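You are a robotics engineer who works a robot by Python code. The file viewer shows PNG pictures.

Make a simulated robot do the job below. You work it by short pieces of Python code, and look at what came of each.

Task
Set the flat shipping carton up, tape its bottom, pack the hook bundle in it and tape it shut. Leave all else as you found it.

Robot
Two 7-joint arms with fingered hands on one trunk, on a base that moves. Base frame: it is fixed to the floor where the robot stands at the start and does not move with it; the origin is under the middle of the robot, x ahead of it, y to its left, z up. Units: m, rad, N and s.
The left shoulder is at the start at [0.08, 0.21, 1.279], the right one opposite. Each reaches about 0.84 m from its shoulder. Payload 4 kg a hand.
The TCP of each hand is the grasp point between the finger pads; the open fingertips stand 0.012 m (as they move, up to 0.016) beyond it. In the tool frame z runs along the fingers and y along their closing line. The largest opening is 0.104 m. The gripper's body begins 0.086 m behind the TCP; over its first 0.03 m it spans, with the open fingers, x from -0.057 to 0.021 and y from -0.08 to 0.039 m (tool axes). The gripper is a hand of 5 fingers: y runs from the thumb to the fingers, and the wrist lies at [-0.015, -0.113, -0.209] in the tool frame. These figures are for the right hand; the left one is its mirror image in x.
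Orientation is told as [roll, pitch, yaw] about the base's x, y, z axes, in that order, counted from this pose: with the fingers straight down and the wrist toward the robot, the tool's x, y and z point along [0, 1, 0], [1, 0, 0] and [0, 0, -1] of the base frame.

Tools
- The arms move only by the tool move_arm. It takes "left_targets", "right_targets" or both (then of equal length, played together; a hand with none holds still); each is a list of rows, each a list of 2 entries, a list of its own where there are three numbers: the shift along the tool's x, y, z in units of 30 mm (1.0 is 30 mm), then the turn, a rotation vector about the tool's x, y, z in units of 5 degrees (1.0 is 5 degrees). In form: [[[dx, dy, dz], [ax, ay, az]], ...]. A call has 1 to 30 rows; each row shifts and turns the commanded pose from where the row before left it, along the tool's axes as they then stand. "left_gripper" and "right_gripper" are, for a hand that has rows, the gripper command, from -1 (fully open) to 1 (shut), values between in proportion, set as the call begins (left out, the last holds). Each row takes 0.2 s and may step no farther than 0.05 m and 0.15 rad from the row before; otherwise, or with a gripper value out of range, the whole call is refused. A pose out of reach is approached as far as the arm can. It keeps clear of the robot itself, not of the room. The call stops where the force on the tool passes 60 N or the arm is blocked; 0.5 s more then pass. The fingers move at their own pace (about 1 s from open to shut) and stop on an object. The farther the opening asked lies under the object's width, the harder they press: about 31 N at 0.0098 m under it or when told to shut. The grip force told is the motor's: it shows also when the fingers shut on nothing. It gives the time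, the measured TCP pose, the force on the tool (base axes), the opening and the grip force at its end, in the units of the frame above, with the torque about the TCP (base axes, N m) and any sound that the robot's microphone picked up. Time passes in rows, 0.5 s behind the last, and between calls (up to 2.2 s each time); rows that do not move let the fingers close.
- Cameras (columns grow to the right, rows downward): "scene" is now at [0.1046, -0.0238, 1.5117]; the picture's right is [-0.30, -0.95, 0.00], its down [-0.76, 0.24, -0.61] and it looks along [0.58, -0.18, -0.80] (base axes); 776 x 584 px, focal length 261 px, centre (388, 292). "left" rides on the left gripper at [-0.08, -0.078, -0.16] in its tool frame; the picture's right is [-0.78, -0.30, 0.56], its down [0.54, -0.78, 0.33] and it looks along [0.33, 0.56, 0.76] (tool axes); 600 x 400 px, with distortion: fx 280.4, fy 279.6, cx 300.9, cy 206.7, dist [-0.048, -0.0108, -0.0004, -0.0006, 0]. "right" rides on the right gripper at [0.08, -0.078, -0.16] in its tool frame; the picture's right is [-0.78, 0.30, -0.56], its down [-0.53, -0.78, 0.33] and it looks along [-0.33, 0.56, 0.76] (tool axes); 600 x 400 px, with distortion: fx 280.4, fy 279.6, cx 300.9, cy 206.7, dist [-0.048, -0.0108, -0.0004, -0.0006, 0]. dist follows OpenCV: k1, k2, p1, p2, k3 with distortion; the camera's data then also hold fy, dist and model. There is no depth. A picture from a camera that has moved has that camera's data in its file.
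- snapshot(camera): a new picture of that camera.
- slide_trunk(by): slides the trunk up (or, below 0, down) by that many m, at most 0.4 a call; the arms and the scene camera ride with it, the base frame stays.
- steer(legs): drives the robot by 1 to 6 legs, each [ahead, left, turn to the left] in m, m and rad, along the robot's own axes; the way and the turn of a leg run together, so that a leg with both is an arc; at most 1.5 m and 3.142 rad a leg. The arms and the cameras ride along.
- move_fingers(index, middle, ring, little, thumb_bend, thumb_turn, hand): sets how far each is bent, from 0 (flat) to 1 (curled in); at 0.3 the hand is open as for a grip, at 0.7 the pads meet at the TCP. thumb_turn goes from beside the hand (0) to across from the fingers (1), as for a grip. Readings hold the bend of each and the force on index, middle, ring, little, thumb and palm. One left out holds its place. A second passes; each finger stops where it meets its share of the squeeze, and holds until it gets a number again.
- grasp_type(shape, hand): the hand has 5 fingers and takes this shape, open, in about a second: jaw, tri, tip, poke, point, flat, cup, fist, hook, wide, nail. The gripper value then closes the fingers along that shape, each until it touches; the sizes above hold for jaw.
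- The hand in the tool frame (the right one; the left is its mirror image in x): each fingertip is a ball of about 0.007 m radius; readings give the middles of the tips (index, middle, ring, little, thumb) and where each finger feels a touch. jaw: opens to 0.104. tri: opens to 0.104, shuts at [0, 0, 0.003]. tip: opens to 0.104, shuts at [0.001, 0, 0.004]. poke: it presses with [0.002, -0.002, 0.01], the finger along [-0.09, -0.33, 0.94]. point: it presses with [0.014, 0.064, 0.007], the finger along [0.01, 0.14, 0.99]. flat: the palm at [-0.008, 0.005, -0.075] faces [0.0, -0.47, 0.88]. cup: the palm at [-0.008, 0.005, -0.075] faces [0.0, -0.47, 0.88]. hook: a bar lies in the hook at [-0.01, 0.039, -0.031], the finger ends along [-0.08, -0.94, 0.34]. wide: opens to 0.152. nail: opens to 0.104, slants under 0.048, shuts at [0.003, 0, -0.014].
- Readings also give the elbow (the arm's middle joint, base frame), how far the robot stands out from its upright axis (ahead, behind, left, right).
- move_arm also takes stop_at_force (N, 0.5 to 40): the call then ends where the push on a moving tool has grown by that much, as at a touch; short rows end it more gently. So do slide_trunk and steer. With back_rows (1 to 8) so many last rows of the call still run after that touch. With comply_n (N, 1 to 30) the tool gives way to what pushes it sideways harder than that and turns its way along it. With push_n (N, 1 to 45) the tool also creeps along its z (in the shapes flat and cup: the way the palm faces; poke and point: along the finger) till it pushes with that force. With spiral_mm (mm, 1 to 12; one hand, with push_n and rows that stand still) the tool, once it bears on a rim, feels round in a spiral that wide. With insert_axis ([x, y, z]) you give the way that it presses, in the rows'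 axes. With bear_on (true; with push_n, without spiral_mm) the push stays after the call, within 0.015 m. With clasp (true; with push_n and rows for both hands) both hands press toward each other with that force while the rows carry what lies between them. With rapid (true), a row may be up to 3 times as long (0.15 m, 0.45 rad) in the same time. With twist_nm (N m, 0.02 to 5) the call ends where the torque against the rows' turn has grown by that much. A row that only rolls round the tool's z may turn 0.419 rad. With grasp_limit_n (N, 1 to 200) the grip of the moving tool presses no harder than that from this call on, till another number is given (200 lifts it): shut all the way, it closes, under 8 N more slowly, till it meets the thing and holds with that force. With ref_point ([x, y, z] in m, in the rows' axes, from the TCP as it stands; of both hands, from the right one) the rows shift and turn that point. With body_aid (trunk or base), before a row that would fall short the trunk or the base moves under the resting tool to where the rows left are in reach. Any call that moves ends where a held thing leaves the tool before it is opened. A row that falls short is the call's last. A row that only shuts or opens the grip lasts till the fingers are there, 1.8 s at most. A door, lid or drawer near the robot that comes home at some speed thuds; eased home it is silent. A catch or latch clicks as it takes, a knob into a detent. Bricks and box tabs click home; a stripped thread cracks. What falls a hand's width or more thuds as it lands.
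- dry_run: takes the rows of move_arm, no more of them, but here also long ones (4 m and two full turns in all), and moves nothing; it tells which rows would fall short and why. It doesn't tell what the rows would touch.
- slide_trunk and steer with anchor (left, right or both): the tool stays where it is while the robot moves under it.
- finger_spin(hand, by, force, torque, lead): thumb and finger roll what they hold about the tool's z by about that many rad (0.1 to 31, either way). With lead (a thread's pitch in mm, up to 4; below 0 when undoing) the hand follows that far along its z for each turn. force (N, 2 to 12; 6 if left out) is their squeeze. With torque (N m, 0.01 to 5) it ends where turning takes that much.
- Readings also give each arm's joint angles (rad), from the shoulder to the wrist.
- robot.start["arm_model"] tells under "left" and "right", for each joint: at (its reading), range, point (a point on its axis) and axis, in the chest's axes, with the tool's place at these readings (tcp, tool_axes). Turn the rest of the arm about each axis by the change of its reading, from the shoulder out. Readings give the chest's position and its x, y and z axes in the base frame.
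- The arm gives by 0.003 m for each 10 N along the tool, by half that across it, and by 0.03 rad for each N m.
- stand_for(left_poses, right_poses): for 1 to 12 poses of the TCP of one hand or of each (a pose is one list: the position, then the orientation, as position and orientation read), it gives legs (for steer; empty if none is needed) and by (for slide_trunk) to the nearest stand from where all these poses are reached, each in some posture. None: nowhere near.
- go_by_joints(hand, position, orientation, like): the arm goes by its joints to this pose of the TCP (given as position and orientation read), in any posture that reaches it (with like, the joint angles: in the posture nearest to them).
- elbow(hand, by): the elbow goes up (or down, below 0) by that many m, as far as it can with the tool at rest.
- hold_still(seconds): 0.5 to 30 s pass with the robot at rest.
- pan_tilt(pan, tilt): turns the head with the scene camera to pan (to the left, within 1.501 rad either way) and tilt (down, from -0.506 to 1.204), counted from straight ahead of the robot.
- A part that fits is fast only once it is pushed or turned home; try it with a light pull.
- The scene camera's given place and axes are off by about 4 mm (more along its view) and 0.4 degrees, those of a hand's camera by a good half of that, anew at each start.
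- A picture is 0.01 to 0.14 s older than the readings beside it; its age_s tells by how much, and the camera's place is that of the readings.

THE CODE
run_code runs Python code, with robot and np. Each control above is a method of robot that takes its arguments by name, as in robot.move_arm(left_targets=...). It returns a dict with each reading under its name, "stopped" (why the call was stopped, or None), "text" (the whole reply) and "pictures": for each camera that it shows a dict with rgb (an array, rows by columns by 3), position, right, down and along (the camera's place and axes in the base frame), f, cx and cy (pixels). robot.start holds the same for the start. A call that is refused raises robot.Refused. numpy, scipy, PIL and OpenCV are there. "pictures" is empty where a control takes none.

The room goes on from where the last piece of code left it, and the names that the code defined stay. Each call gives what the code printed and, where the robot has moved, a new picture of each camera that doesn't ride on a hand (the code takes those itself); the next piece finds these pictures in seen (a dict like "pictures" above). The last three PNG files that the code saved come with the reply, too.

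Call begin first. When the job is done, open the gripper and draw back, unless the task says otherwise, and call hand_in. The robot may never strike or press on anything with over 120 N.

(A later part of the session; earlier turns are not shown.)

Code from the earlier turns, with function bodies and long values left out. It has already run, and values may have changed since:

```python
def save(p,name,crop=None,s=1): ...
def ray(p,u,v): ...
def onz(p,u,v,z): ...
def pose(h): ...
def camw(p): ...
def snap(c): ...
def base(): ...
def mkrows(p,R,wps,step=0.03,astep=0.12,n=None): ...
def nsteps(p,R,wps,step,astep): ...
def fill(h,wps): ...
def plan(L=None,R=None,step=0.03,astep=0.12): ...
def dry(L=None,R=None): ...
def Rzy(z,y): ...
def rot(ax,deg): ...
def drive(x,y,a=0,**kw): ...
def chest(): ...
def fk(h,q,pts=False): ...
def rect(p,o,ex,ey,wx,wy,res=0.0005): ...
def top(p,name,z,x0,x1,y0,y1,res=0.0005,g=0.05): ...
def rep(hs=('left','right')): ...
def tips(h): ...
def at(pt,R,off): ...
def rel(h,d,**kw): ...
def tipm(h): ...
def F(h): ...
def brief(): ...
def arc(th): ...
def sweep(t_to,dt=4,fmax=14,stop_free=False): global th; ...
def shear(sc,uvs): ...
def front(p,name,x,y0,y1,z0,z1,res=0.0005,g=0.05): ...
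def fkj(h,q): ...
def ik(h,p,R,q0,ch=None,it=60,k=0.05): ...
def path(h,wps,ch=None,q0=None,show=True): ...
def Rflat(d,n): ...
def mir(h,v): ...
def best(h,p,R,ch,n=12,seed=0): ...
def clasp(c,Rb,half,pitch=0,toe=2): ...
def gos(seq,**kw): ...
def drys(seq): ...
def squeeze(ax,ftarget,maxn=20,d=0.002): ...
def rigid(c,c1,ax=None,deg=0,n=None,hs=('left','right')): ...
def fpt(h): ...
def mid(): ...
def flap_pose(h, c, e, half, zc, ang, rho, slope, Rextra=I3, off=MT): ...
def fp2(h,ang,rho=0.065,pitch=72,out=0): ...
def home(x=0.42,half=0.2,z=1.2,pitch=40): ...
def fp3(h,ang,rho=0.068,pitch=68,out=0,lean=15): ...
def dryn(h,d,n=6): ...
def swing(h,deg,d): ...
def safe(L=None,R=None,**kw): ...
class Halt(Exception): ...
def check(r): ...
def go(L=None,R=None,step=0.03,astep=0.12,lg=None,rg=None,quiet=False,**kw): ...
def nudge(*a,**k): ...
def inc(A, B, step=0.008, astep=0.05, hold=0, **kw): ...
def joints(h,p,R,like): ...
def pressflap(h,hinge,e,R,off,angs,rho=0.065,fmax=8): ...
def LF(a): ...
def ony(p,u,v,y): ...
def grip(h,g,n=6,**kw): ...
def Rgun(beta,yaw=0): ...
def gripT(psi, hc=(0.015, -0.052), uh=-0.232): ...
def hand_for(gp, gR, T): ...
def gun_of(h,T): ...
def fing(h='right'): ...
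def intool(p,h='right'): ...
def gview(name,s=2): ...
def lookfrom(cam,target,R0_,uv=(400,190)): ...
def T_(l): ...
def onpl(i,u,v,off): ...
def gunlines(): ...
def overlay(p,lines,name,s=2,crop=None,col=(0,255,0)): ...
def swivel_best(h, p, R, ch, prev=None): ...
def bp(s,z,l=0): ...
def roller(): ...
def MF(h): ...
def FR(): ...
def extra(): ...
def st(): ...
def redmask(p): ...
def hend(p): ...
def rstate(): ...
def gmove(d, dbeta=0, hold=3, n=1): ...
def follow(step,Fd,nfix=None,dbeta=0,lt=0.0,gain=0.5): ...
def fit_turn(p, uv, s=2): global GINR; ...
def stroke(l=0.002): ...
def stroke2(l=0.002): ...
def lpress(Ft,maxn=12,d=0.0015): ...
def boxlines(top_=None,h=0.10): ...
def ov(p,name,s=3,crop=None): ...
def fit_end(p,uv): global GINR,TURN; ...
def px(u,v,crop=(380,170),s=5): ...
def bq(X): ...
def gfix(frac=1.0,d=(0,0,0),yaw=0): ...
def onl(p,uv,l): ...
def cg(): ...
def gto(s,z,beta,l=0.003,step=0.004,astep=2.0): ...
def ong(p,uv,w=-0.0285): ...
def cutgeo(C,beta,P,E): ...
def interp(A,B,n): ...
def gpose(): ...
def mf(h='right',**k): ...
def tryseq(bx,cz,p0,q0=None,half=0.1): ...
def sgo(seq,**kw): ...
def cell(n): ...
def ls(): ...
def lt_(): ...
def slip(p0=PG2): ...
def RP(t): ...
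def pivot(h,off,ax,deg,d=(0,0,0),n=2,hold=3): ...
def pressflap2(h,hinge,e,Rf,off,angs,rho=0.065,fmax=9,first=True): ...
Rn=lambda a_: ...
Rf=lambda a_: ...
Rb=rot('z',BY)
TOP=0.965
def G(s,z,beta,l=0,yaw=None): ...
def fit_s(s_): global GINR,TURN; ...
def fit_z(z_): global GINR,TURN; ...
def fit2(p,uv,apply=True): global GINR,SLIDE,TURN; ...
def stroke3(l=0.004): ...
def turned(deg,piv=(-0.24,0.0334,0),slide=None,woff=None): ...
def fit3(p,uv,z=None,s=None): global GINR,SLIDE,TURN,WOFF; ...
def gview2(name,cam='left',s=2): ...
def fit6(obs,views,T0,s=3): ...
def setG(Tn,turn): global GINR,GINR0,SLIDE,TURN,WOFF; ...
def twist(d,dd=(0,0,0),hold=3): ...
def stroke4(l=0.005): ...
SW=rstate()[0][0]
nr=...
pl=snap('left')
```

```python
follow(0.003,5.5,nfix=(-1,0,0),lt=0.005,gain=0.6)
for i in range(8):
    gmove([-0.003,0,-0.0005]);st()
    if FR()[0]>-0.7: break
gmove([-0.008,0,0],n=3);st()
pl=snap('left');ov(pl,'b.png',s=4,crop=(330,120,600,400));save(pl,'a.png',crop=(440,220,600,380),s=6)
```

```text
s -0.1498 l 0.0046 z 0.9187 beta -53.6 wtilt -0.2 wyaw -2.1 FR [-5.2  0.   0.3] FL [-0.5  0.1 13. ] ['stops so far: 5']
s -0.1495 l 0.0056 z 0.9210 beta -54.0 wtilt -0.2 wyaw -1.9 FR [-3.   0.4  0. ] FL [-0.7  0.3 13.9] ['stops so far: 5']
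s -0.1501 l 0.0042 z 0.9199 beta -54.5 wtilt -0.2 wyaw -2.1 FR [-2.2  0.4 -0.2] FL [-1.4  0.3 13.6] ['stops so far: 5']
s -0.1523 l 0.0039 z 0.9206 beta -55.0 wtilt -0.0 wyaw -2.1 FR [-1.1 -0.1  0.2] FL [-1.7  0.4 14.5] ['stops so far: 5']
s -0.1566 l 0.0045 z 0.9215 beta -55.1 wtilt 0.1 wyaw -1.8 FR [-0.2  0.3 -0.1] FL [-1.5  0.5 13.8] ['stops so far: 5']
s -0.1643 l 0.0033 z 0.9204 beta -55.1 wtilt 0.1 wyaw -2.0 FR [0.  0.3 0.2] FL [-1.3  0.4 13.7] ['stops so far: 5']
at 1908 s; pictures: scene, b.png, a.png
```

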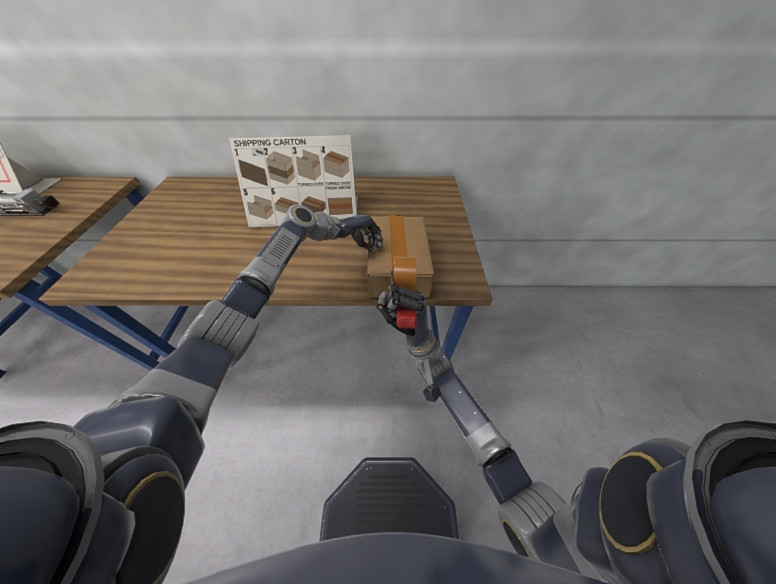

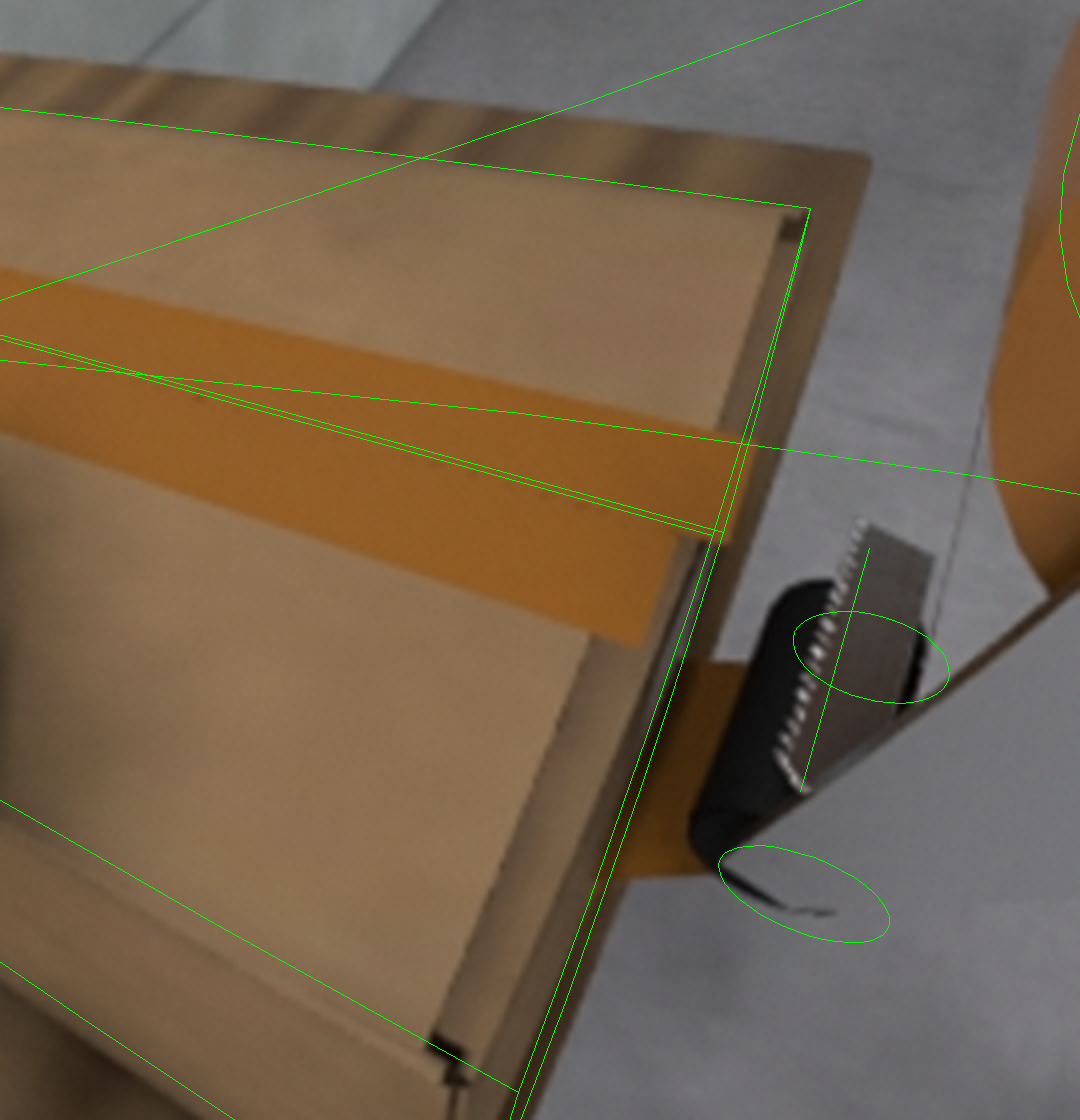

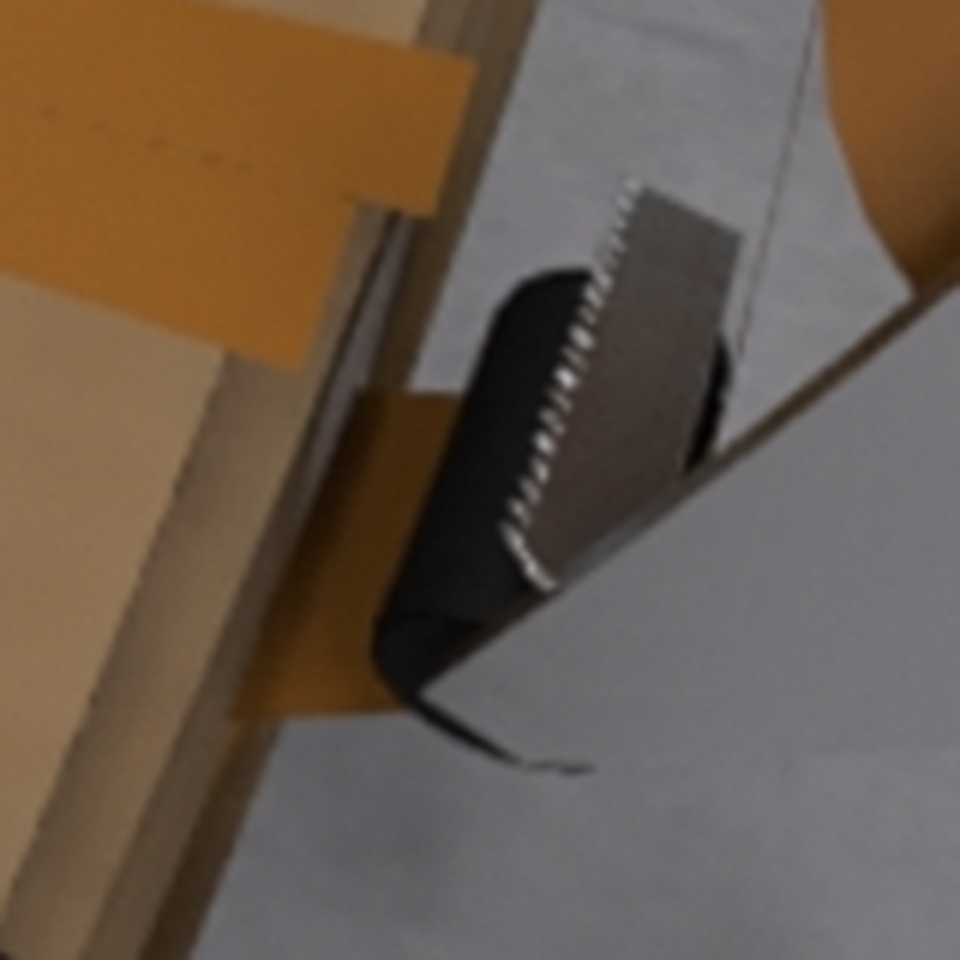

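```python
fit_end(pl,(330+772/4-.5,120+862/4-.5))
def onl(p,uv,l):
    o,d=ray(p,*uv);o=bq(o);d=Rb.T@d;return (o+d*(l-o[1])/d[1]).round(4)
print('P left',onl(pl,(440+232/6-.5,220+720/6-.5),0.028),'P right',onl(pl,(440+360/6-.5,220+393/6-.5),-0.020))
print('top tape corners',bq(onz(pl,440+300/6-.5,220+372/6-.5,TOP)).round(4),bq(onz(pl,440+476/6-.5,220+62/6-.5,TOP)).round(4))
print(onl(pl,(440+405/6-.5,220+712/6-.5),0.028))
```

```text
turn (np.float64(0.3321630636538595), np.float64(-8.900000000000022)) s -0.1587 l 0.0031 z 0.9267 beta -57.1 wtilt 0.1 wyaw -2.0
P left [-0.1352  0.028   0.8962] P right [-0.137  -0.02    0.9037]
top tape corners [-0.1326  0.0252  0.965 ] [-0.139 -0.023  0.965]
[-0.151   0.028   0.9148]
at 1908 s; pictures: none, as the robot has not moved
```

```python
q,b,R=rstate();gmove([0.004,0.002,0.925-q[2]],n=2);st()
for i in range(12):
    gmove([0.0015,0,0]);st()
    if FR()[0]<-1.5: break
SW=rstate()[0][0]
for i in range(10):
    twist(-0.7);st()
    if FR()[0]<-5.0:break
fit_s(SW)
for i in range(9):
    if rstate()[0][2]>0.949: break
    follow(-0.004,5.5,nfix=(-1,0,0),lt=0.005,gain=0.6)
    if 'snap' in ' '.join(extra()): break
for i in range(8):
    gmove([-0.003,0,-0.0005]);st()
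    if FR()[0]>-0.7: break
gmove([-0.012,0,0],n=3);st()
pl=snap('left');ov(pl,'b.png',s=4,crop=(330,120,600,400));save(pl,'a.png',crop=(440,220,600,380),s=6)
```

```text
s -0.1528 l 0.0073 z 0.9258 beta -57.1 wtilt 0.1 wyaw -1.8 FR [0.2 0.  0.1] FL [-1.4  1.2 13.8] ['stops so far: 5']
s -0.1516 l 0.0069 z 0.9258 beta -57.1 wtilt 0.1 wyaw -1.8 FR [-0.1  0.1  0. ] FL [-0.3  0.1 14.1] ['stops so far: 5']
s -0.1506 l 0.0066 z 0.9262 beta -57.1 wtilt 0.1 wyaw -1.8 FR [ 0.1  0.1 -0.3] FL [-1.7  0.6 14.4] ['stops so far: 5']
s -0.1487 l 0.0064 z 0.9280 beta -57.1 wtilt 0.1 wyaw -1.8 FR [-0. -0.  0.] FL [-0.2  0.6 13.4] ['stops so far: 5']
s -0.1483 l 0.0064 z 0.9265 beta -57.1 wtilt 0.1 wyaw -1.8 FR [ 0.2  0.2 -0.1] FL [-0.5  0.1 14.3] ['stops so far: 5']
s -0.1469 l 0.0060 z 0.9253 beta -56.9 wtilt -0.0 wyaw -2.0 FR [-0.2  0.1  0.1] FL [-1.3  0.8 13.7] ['stops so far: 5']
s -0.1481 l 0.0055 z 0.9250 beta -56.7 wtilt 0.0 wyaw -1.9 FR [-1.   0.  -0.1] FL [-0.9  0.5 13.4] ['stops so far: 5']
s -0.1470 l 0.0052 z 0.9242 beta -56.4 wtilt -0.0 wyaw -2.2 FR [-2.  -0.2 -0. ] FL [-0.3  0.4 13.5] ['stops so far: 5']
s -0.1459 l 0.0055 z 0.9248 beta -56.7 wtilt -0.2 wyaw -2.1 FR [-3.   0.2  0.2] FL [ 0.4  0.2 13.2] ['stops so far: 5']
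s -0.1425 l 0.0074 z 0.9267 beta -57.4 wtilt -0.0 wyaw -1.9 FR [-3.7  0.4 -0.4] FL [-0.4  0.9 13.8] ['stops so far: 5']
s -0.1439 l 0.0061 z 0.9269 beta -57.6 wtilt -0.1 wyaw -2.2 FR [-5.4  0.8  0.7] FL [ 0.2 -0.1 12.7] ['stops so far: 5']
turn -10.000000000000018 s -0.1469 l 0.0062 z 0.9234 beta -56.5 wtilt -0.1 wyaw -2.2
s -0.1461 l 0.0065 z 0.9283 beta -56.4 wtilt -0.1 wyaw -2.2 FR [-4.3  0.8 -0.5] FL [ 0.5  0.  13.9] ['heard: rip', 'stops so far: 5']
s -0.1470 l 0.0055 z 0.9322 beta -56.4 wtilt -0.1 wyaw -2.3 FR [-4.1  0.1 -0.5] FL [ 0.2  0.3 13.2] ['stops so far: 5']
s -0.1449 l 0.0057 z 0.9362 beta -56.5 wtilt -0.1 wyaw -2.2 FR [-5.3 -0.1  0.1] FL [-0.5 -0.4 12.7] ['stops so far: 5']
s -0.1460 l 0.0058 z 0.9394 beta -56.5 wtilt -0.2 wyaw -2.1 FR [-4.   0.  -0.1] FL [-0.4  0.1 13.2] ['stops so far: 5']
s -0.1458 l 0.0069 z 0.9446 beta -56.4 wtilt -0.2 wyaw -2.0 FR [-4.8  0.3 -0.1] FL [-0.7  0.2 13.2] ['stops so far: 5']
s -0.1455 l 0.0059 z 0.9485 beta -56.4 wtilt -0.2 wyaw -1.9 FR [-4.5  0.3 -0.7] FL [-0.7  0.5 13. ] ['heard: rip', 'stops so far: 5']
s -0.1439 l 0.0059 z 0.9514 beta -56.5 wtilt -0.2 wyaw -1.9 FR [-4.8  0.1 -0.4] FL [-0.3  0.2 12.9] ['stops so far: 5']
s -0.1477 l 0.0049 z 0.9535 beta -56.9 wtilt -0.1 wyaw -2.1 FR [-3.6  0.2 -0.4] FL [-1.   0.3 13.3] ['stops so far: 5']
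s -0.1469 l 0.0050 z 0.9552 beta -57.3 wtilt -0.1 wyaw -2.0 FR [-2.3 -0.  -0. ] FL [-0.3  0.6 13.1] ['stops so far: 5']
s -0.1476 l 0.0040 z 0.9550 beta -57.8 wtilt -0.0 wyaw -1.9 FR [-0.9  0.3 -0.1] FL [-0.4  0.6 13.7] ['stops so far: 5']
s -0.1503 l 0.0058 z 0.9564 beta -58.1 wtilt -0.1 wyaw -1.8 FR [-0.1 -0.  -0.1] FL [-0.7  0.4 14.2] ['stops so far: 5']
s -0.1616 l 0.0049 z 0.9568 beta -58.1 wtilt -0.2 wyaw -1.7 FR [-0.3 -0.1  0.2] FL [-0.7 -0.  13.9] ['stops so far: 5']
at 1933 s; pictures: scene, b.png, a.png
```

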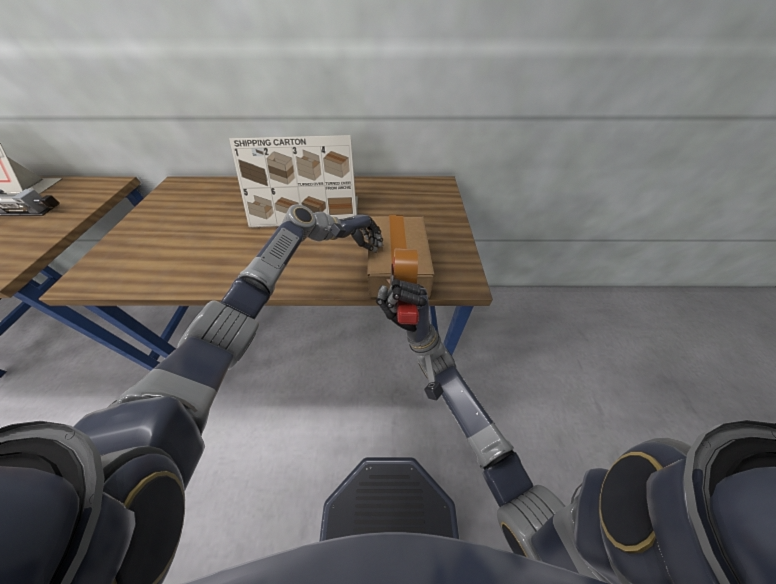

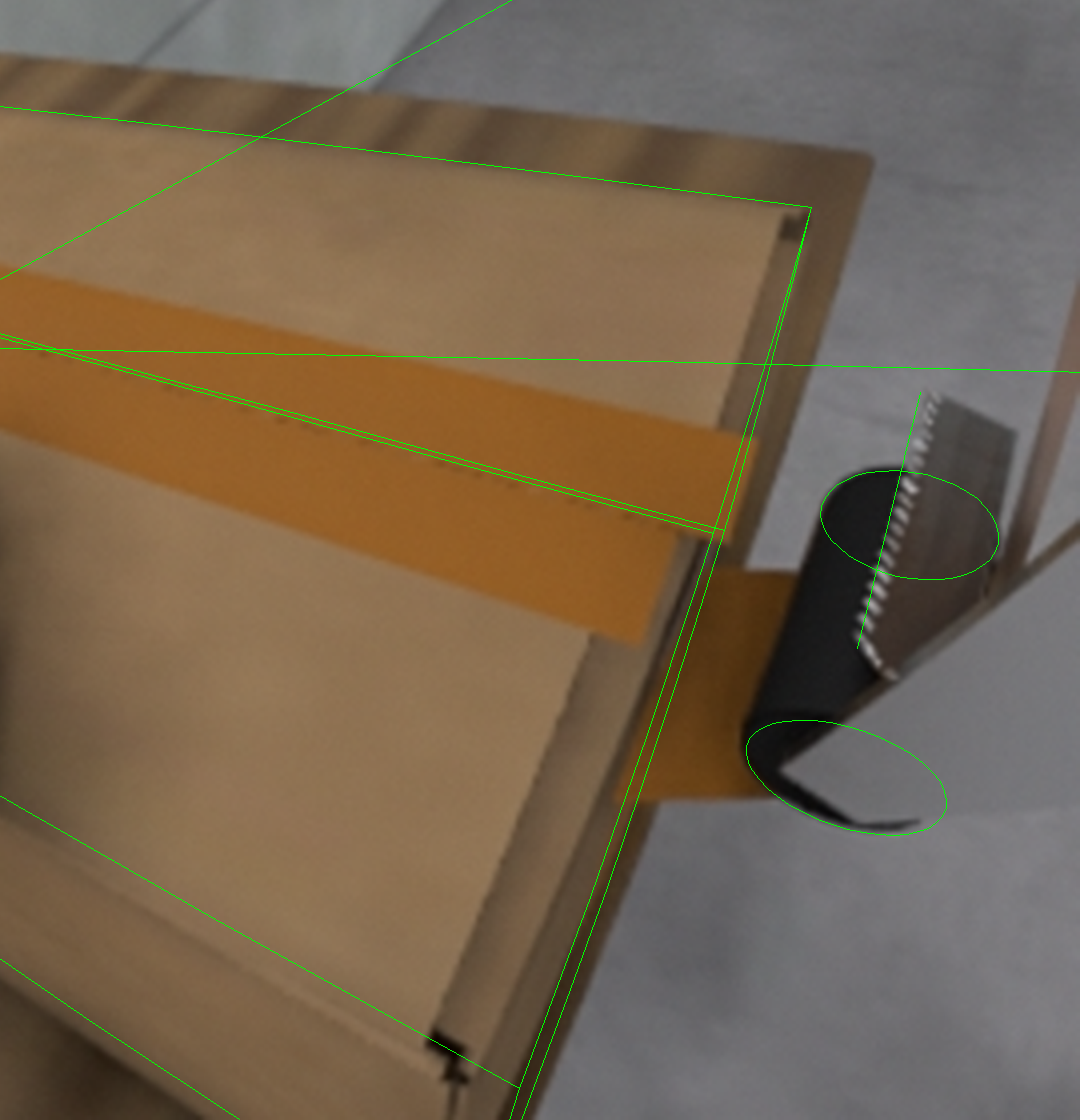

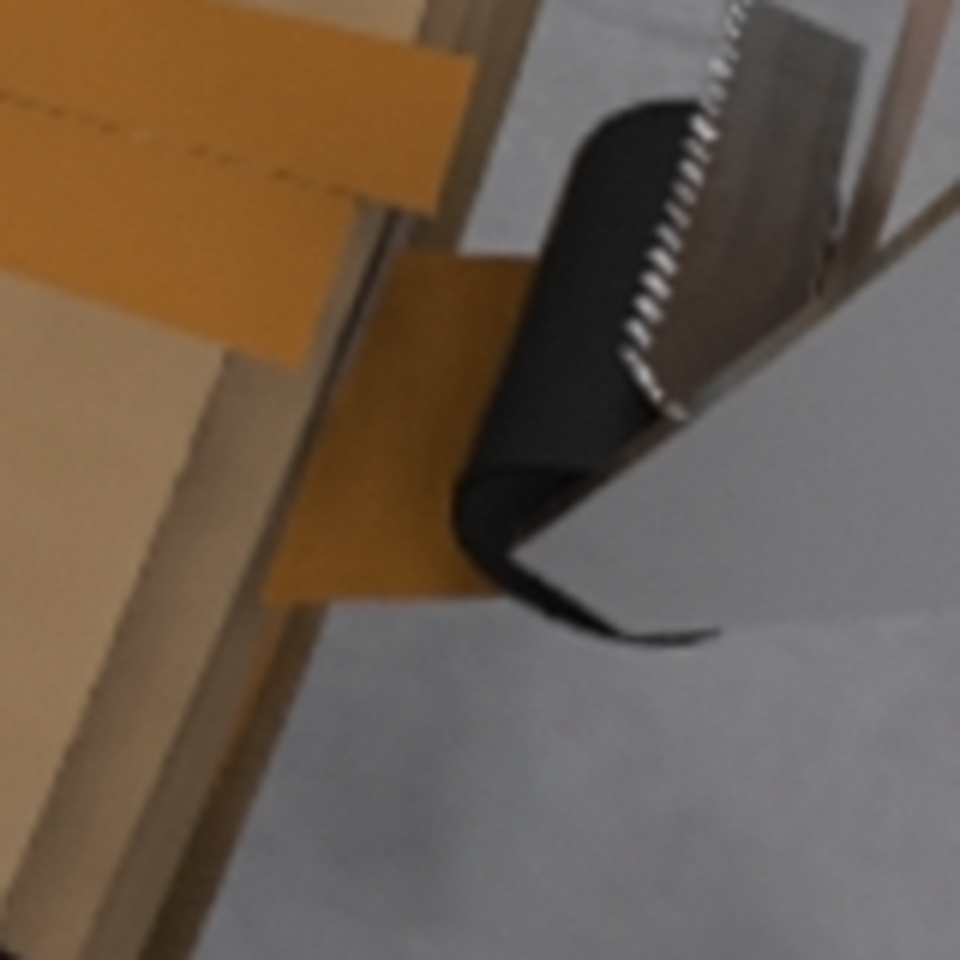

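```python
print('P left',onl(pl,(440+265/6-.5,220+600/6-.5),0.028),'P right',onl(pl,(440+398/6-.5,220+252/6-.5),-0.020))
fit_end(pl,(330+843/4-.5,120+770/4-.5))
Pq=(-0.135,0.932);Eq=(-0.135,TOP)
gto(-0.168,0.925,-50,l=0.005);cg()
gto(-0.163,0.905,-39,l=0.005);cg()
cut='snap' in ' '.join(extra())
for i in range(12):
    if cut: break
    gmove([0.0015,0,0],hold=3);st();cg()
    cut='snap' in ' '.join(extra())
    if np.linalg.norm(FR())>2.3: break
print(cut)
pl=snap('left');ov(pl,'b.png',s=4,crop=(330,120,600,400));save(pl,'a.png',crop=(440,220,600,380),s=6)
```

```text
P left [-0.135   0.028   0.9254] P right [-0.1367 -0.02    0.9331]
turn (np.float64(1.2032321237893715), np.float64(-9.700000000000019)) s -0.1608 l 0.0049 z 0.9577 beta -58.4 wtilt -0.2 wyaw -1.7
s -0.1680 l 0.0039 z 0.9237 beta -49.9 wtilt 0.2 wyaw -2.0 FR [ 0.1 -0.1  0.3] FL [-1.2  0.4 14. ] ['stops so far: 5']
    {'phi': -15.1514, 'pen': -0.029, 'tail': 0.0093, 'roll': 0.0539, 'plate': 0.0302, 'bladegap': 0.0242, 'rollergap': 0.021}
s -0.1631 l 0.0062 z 0.9058 beta -39.1 wtilt 0.6 wyaw -1.8 FR [-0.4  0.   0.2] FL [-1.5  1.  14.1] ['stops so far: 5']
    {'phi': 22.0436, 'pen': -0.0119, 'tail': 0.0083, 'roll': 0.0268, 'plate': 0.0181, 'bladegap': 0.0144, 'rollergap': 0.0161}
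s -0.1624 l 0.0053 z 0.9060 beta -39.1 wtilt 0.6 wyaw -2.0 FR [ 0.1 -0.1 -0.1] FL [-1.1  0.3 14. ] ['stops so far: 5']
    {'phi': 22.9082, 'pen': -0.0115, 'tail': 0.0076, 'roll': 0.0266, 'plate': 0.0174, 'bladegap': 0.0137, 'rollergap': 0.0154}
s -0.1610 l 0.0050 z 0.9037 beta -39.1 wtilt 0.6 wyaw -2.0 FR [0.1 0.1 0.1] FL [-1.2  1.1 13.9] ['stops so far: 5']
    {'phi': 26.5092, 'pen': -0.0097, 'tail': 0.0084, 'roll': 0.0239, 'plate': 0.016, 'bladegap': 0.0123, 'rollergap': 0.014}
s -0.1591 l 0.0060 z 0.9052 beta -39.1 wtilt 0.6 wyaw -2.0 FR [-0.   0.1  0.3] FL [ 0.2  1.3 13.3] ['stops so far: 5']
    {'phi': 28.282, 'pen': -0.0088, 'tail': 0.006, 'roll': 0.024, 'plate': 0.0141, 'bladegap': 0.0104, 'rollergap': 0.0121}
s -0.1577 l 0.0054 z 0.9061 beta -39.1 wtilt 0.6 wyaw -2.0 FR [ 0.2  0.1 -0.4] FL [ 0.5  0.6 13.7] ['stops so far: 5']
    {'phi': 30.0644, 'pen': -0.008, 'tail': 0.0043, 'roll': 0.0238, 'plate': 0.0127, 'bladegap': 0.009, 'rollergap': 0.0107}
s -0.1568 l 0.0036 z 0.9051 beta -39.1 wtilt 0.6 wyaw -2.0 FR [ 0.2 -0.1 -0. ] FL [-0.3  0.9 13.8] ['stops so far: 5']
    {'phi': 32.1764, 'pen': -0.0069, 'tail': 0.0047, 'roll': 0.0225, 'plate': 0.0118, 'bladegap': 0.0081, 'rollergap': 0.0098}
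s -0.1557 l 0.0058 z 0.9053 beta -39.1 wtilt 0.6 wyaw -2.0 FR [ 0.3 -0.1  0.6] FL [-1.1  1.2 13.7] ['stops so far: 5']
    {'phi': 33.8426, 'pen': -0.0061, 'tail': 0.004, 'roll': 0.0221, 'plate': 0.0107, 'bladegap': 0.007, 'rollergap': 0.0087}
s -0.1522 l 0.0055 z 0.9049 beta -39.1 wtilt 0.6 wyaw -2.0 FR [ 0.   0.1 -0.3] FL [-0.1  0.6 13.6] ['stops so far: 5']
    {'phi': 40.4848, 'pen': -0.003, 'tail': 0.003, 'roll': 0.0198, 'plate': 0.0072, 'bladegap': 0.0035, 'rollergap': 0.0052}
s -0.1511 l 0.0057 z 0.9057 beta -39.1 wtilt 0.6 wyaw -2.0 FR [ 0.3  0.1 -0. ] FL [-0.2  0.7 13.8] ['stops so far: 5']
    {'phi': 42.3117, 'pen': -0.0021, 'tail': 0.0019, 'roll': 0.0199, 'plate': 0.0061, 'bladegap': 0.0024, 'rollergap': 0.0041}
s -0.1502 l 0.0037 z 0.9040 beta -39.1 wtilt 0.6 wyaw -1.8 FR [-0.2 -0.1  0.3] FL [-0.2  0.7 13.8] ['stops so far: 5']
    {'phi': 44.3913, 'pen': -0.0012, 'tail': 0.0035, 'roll': 0.018, 'plate': 0.0052, 'bladegap': 0.0016, 'rollergap': 0.0032}
s -0.1498 l 0.0055 z 0.9045 beta -39.0 wtilt 0.6 wyaw -1.9 FR [-0.6  0.4  0.2] FL [-0.5 -0.  13.4] ['heard: snap', 'stops so far: 5']
    {'phi': 45.3583, 'pen': -0.0007, 'tail': 0.0029, 'roll': 0.0181, 'plate': 0.0046, 'bladegap': 0.001, 'rollergap': 0.0028}
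True
at 1947 s; pictures: scene, b.png, a.png
```

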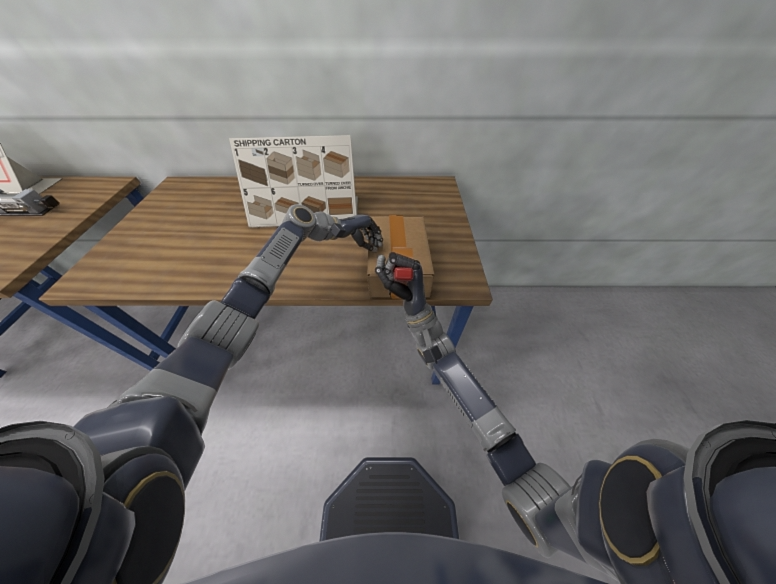

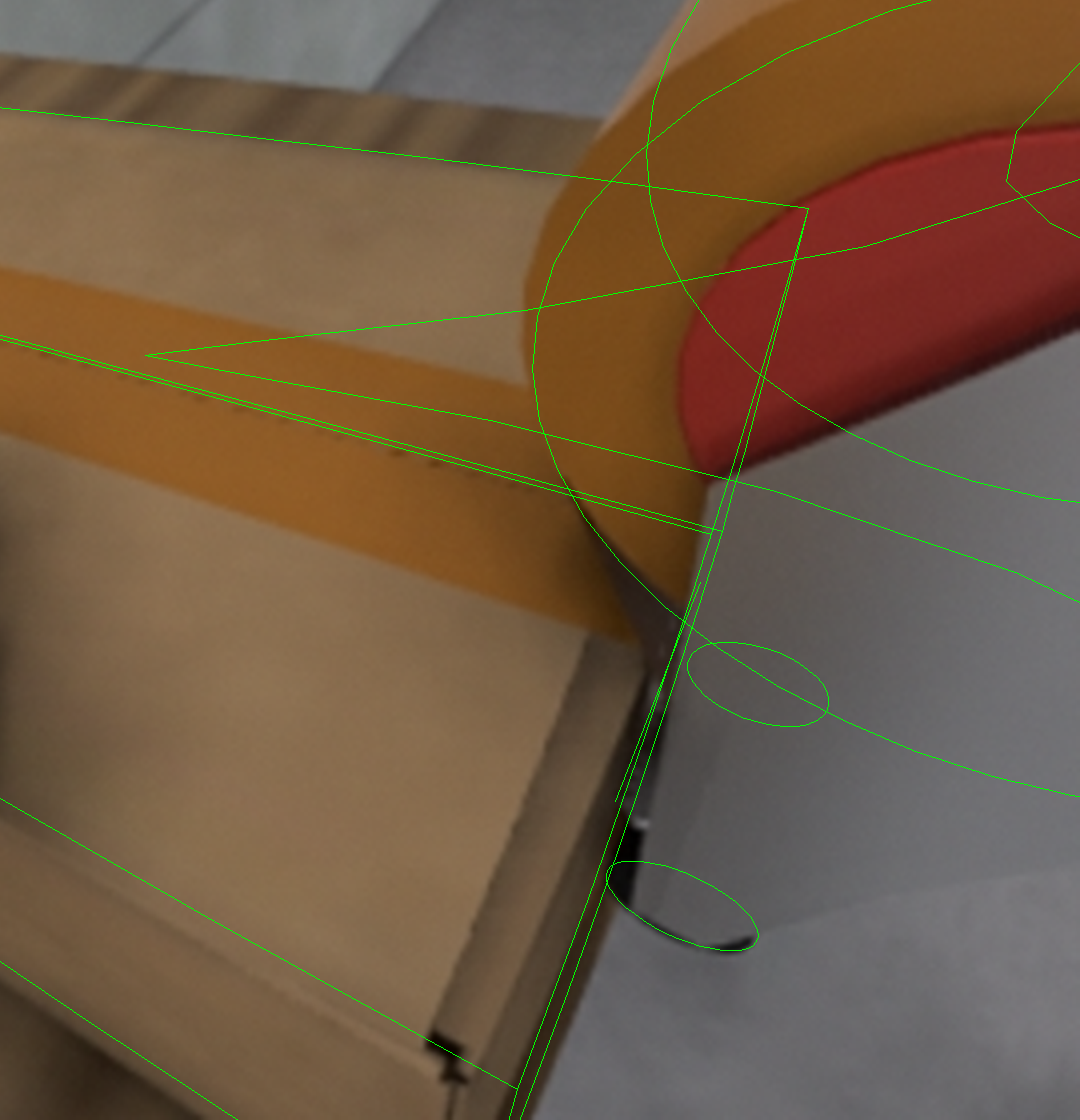

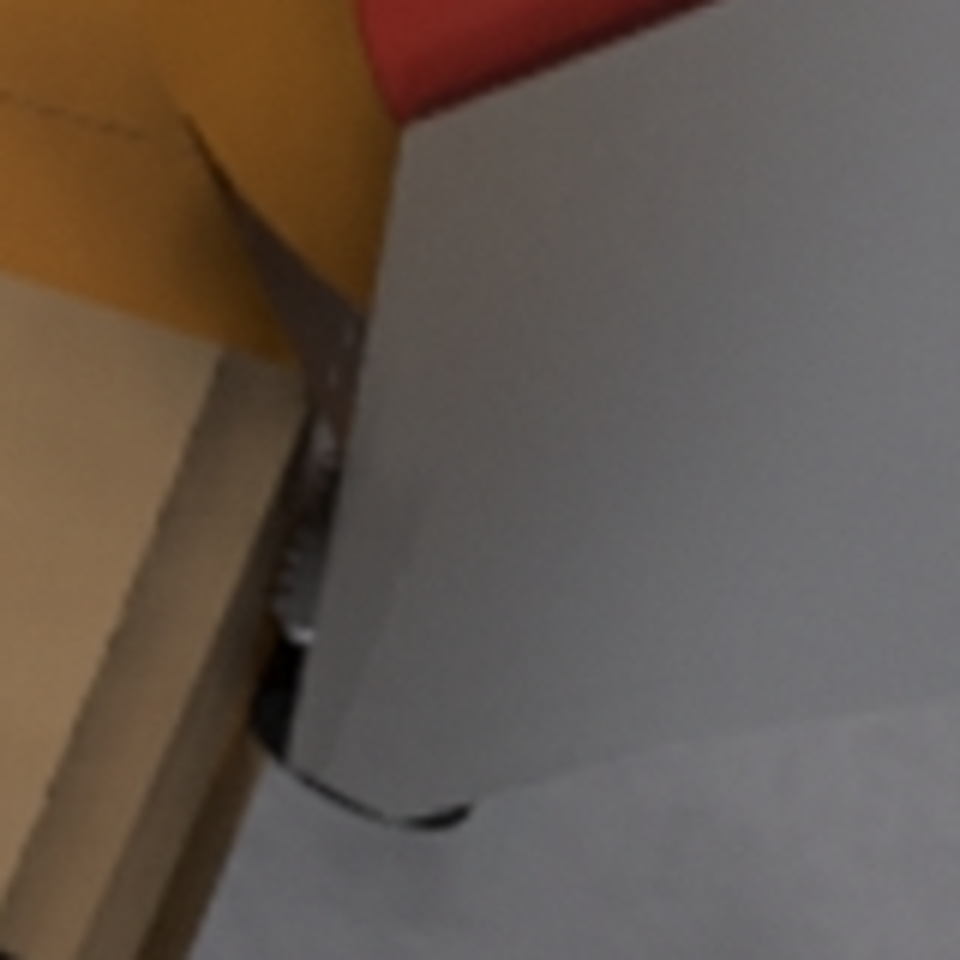

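```python
gmove([-0.012,0,0],n=4);st()
gmove([-0.035,0,0],n=6);st()
pl=snap('left');save(pl,'a.png',crop=(420,220,600,400),s=5)
gmove([-0.02,-0.11,0.05],n=10);st()
p,R=pose('left');go(L=[(p+[0,0.005,0.02],R)],step=0.005,quiet=True)
safe(L=[(p+[-0.05,0.1,0.08],R)],quiet=True)
save(snap('scene'),'b.png',crop=(340,190,460,320),s=8)
save(snap('left'),'c.png',s=2)
```

```text
s -0.1605 l 0.0067 z 0.9038 beta -39.2 wtilt 0.5 wyaw -1.8 FR [0.  0.2 0.1] FL [-1.1  1.5 13.8] ['stops so far: 5']
s -0.1958 l 0.0059 z 0.9045 beta -39.2 wtilt 0.5 wyaw -1.8 FR [0.2 0.1 0.2] FL [-0.  -0.1 13.4] ['stops so far: 5']
s -0.2142 l -0.1033 z 0.9556 beta -39.2 wtilt 0.5 wyaw -1.8 FR [0.2 0.  0.2] FL [-1.2  0.8 13.3] ['stops so far: 5']
at 1956 s; pictures: scene, a.png, b.png, c.png
```

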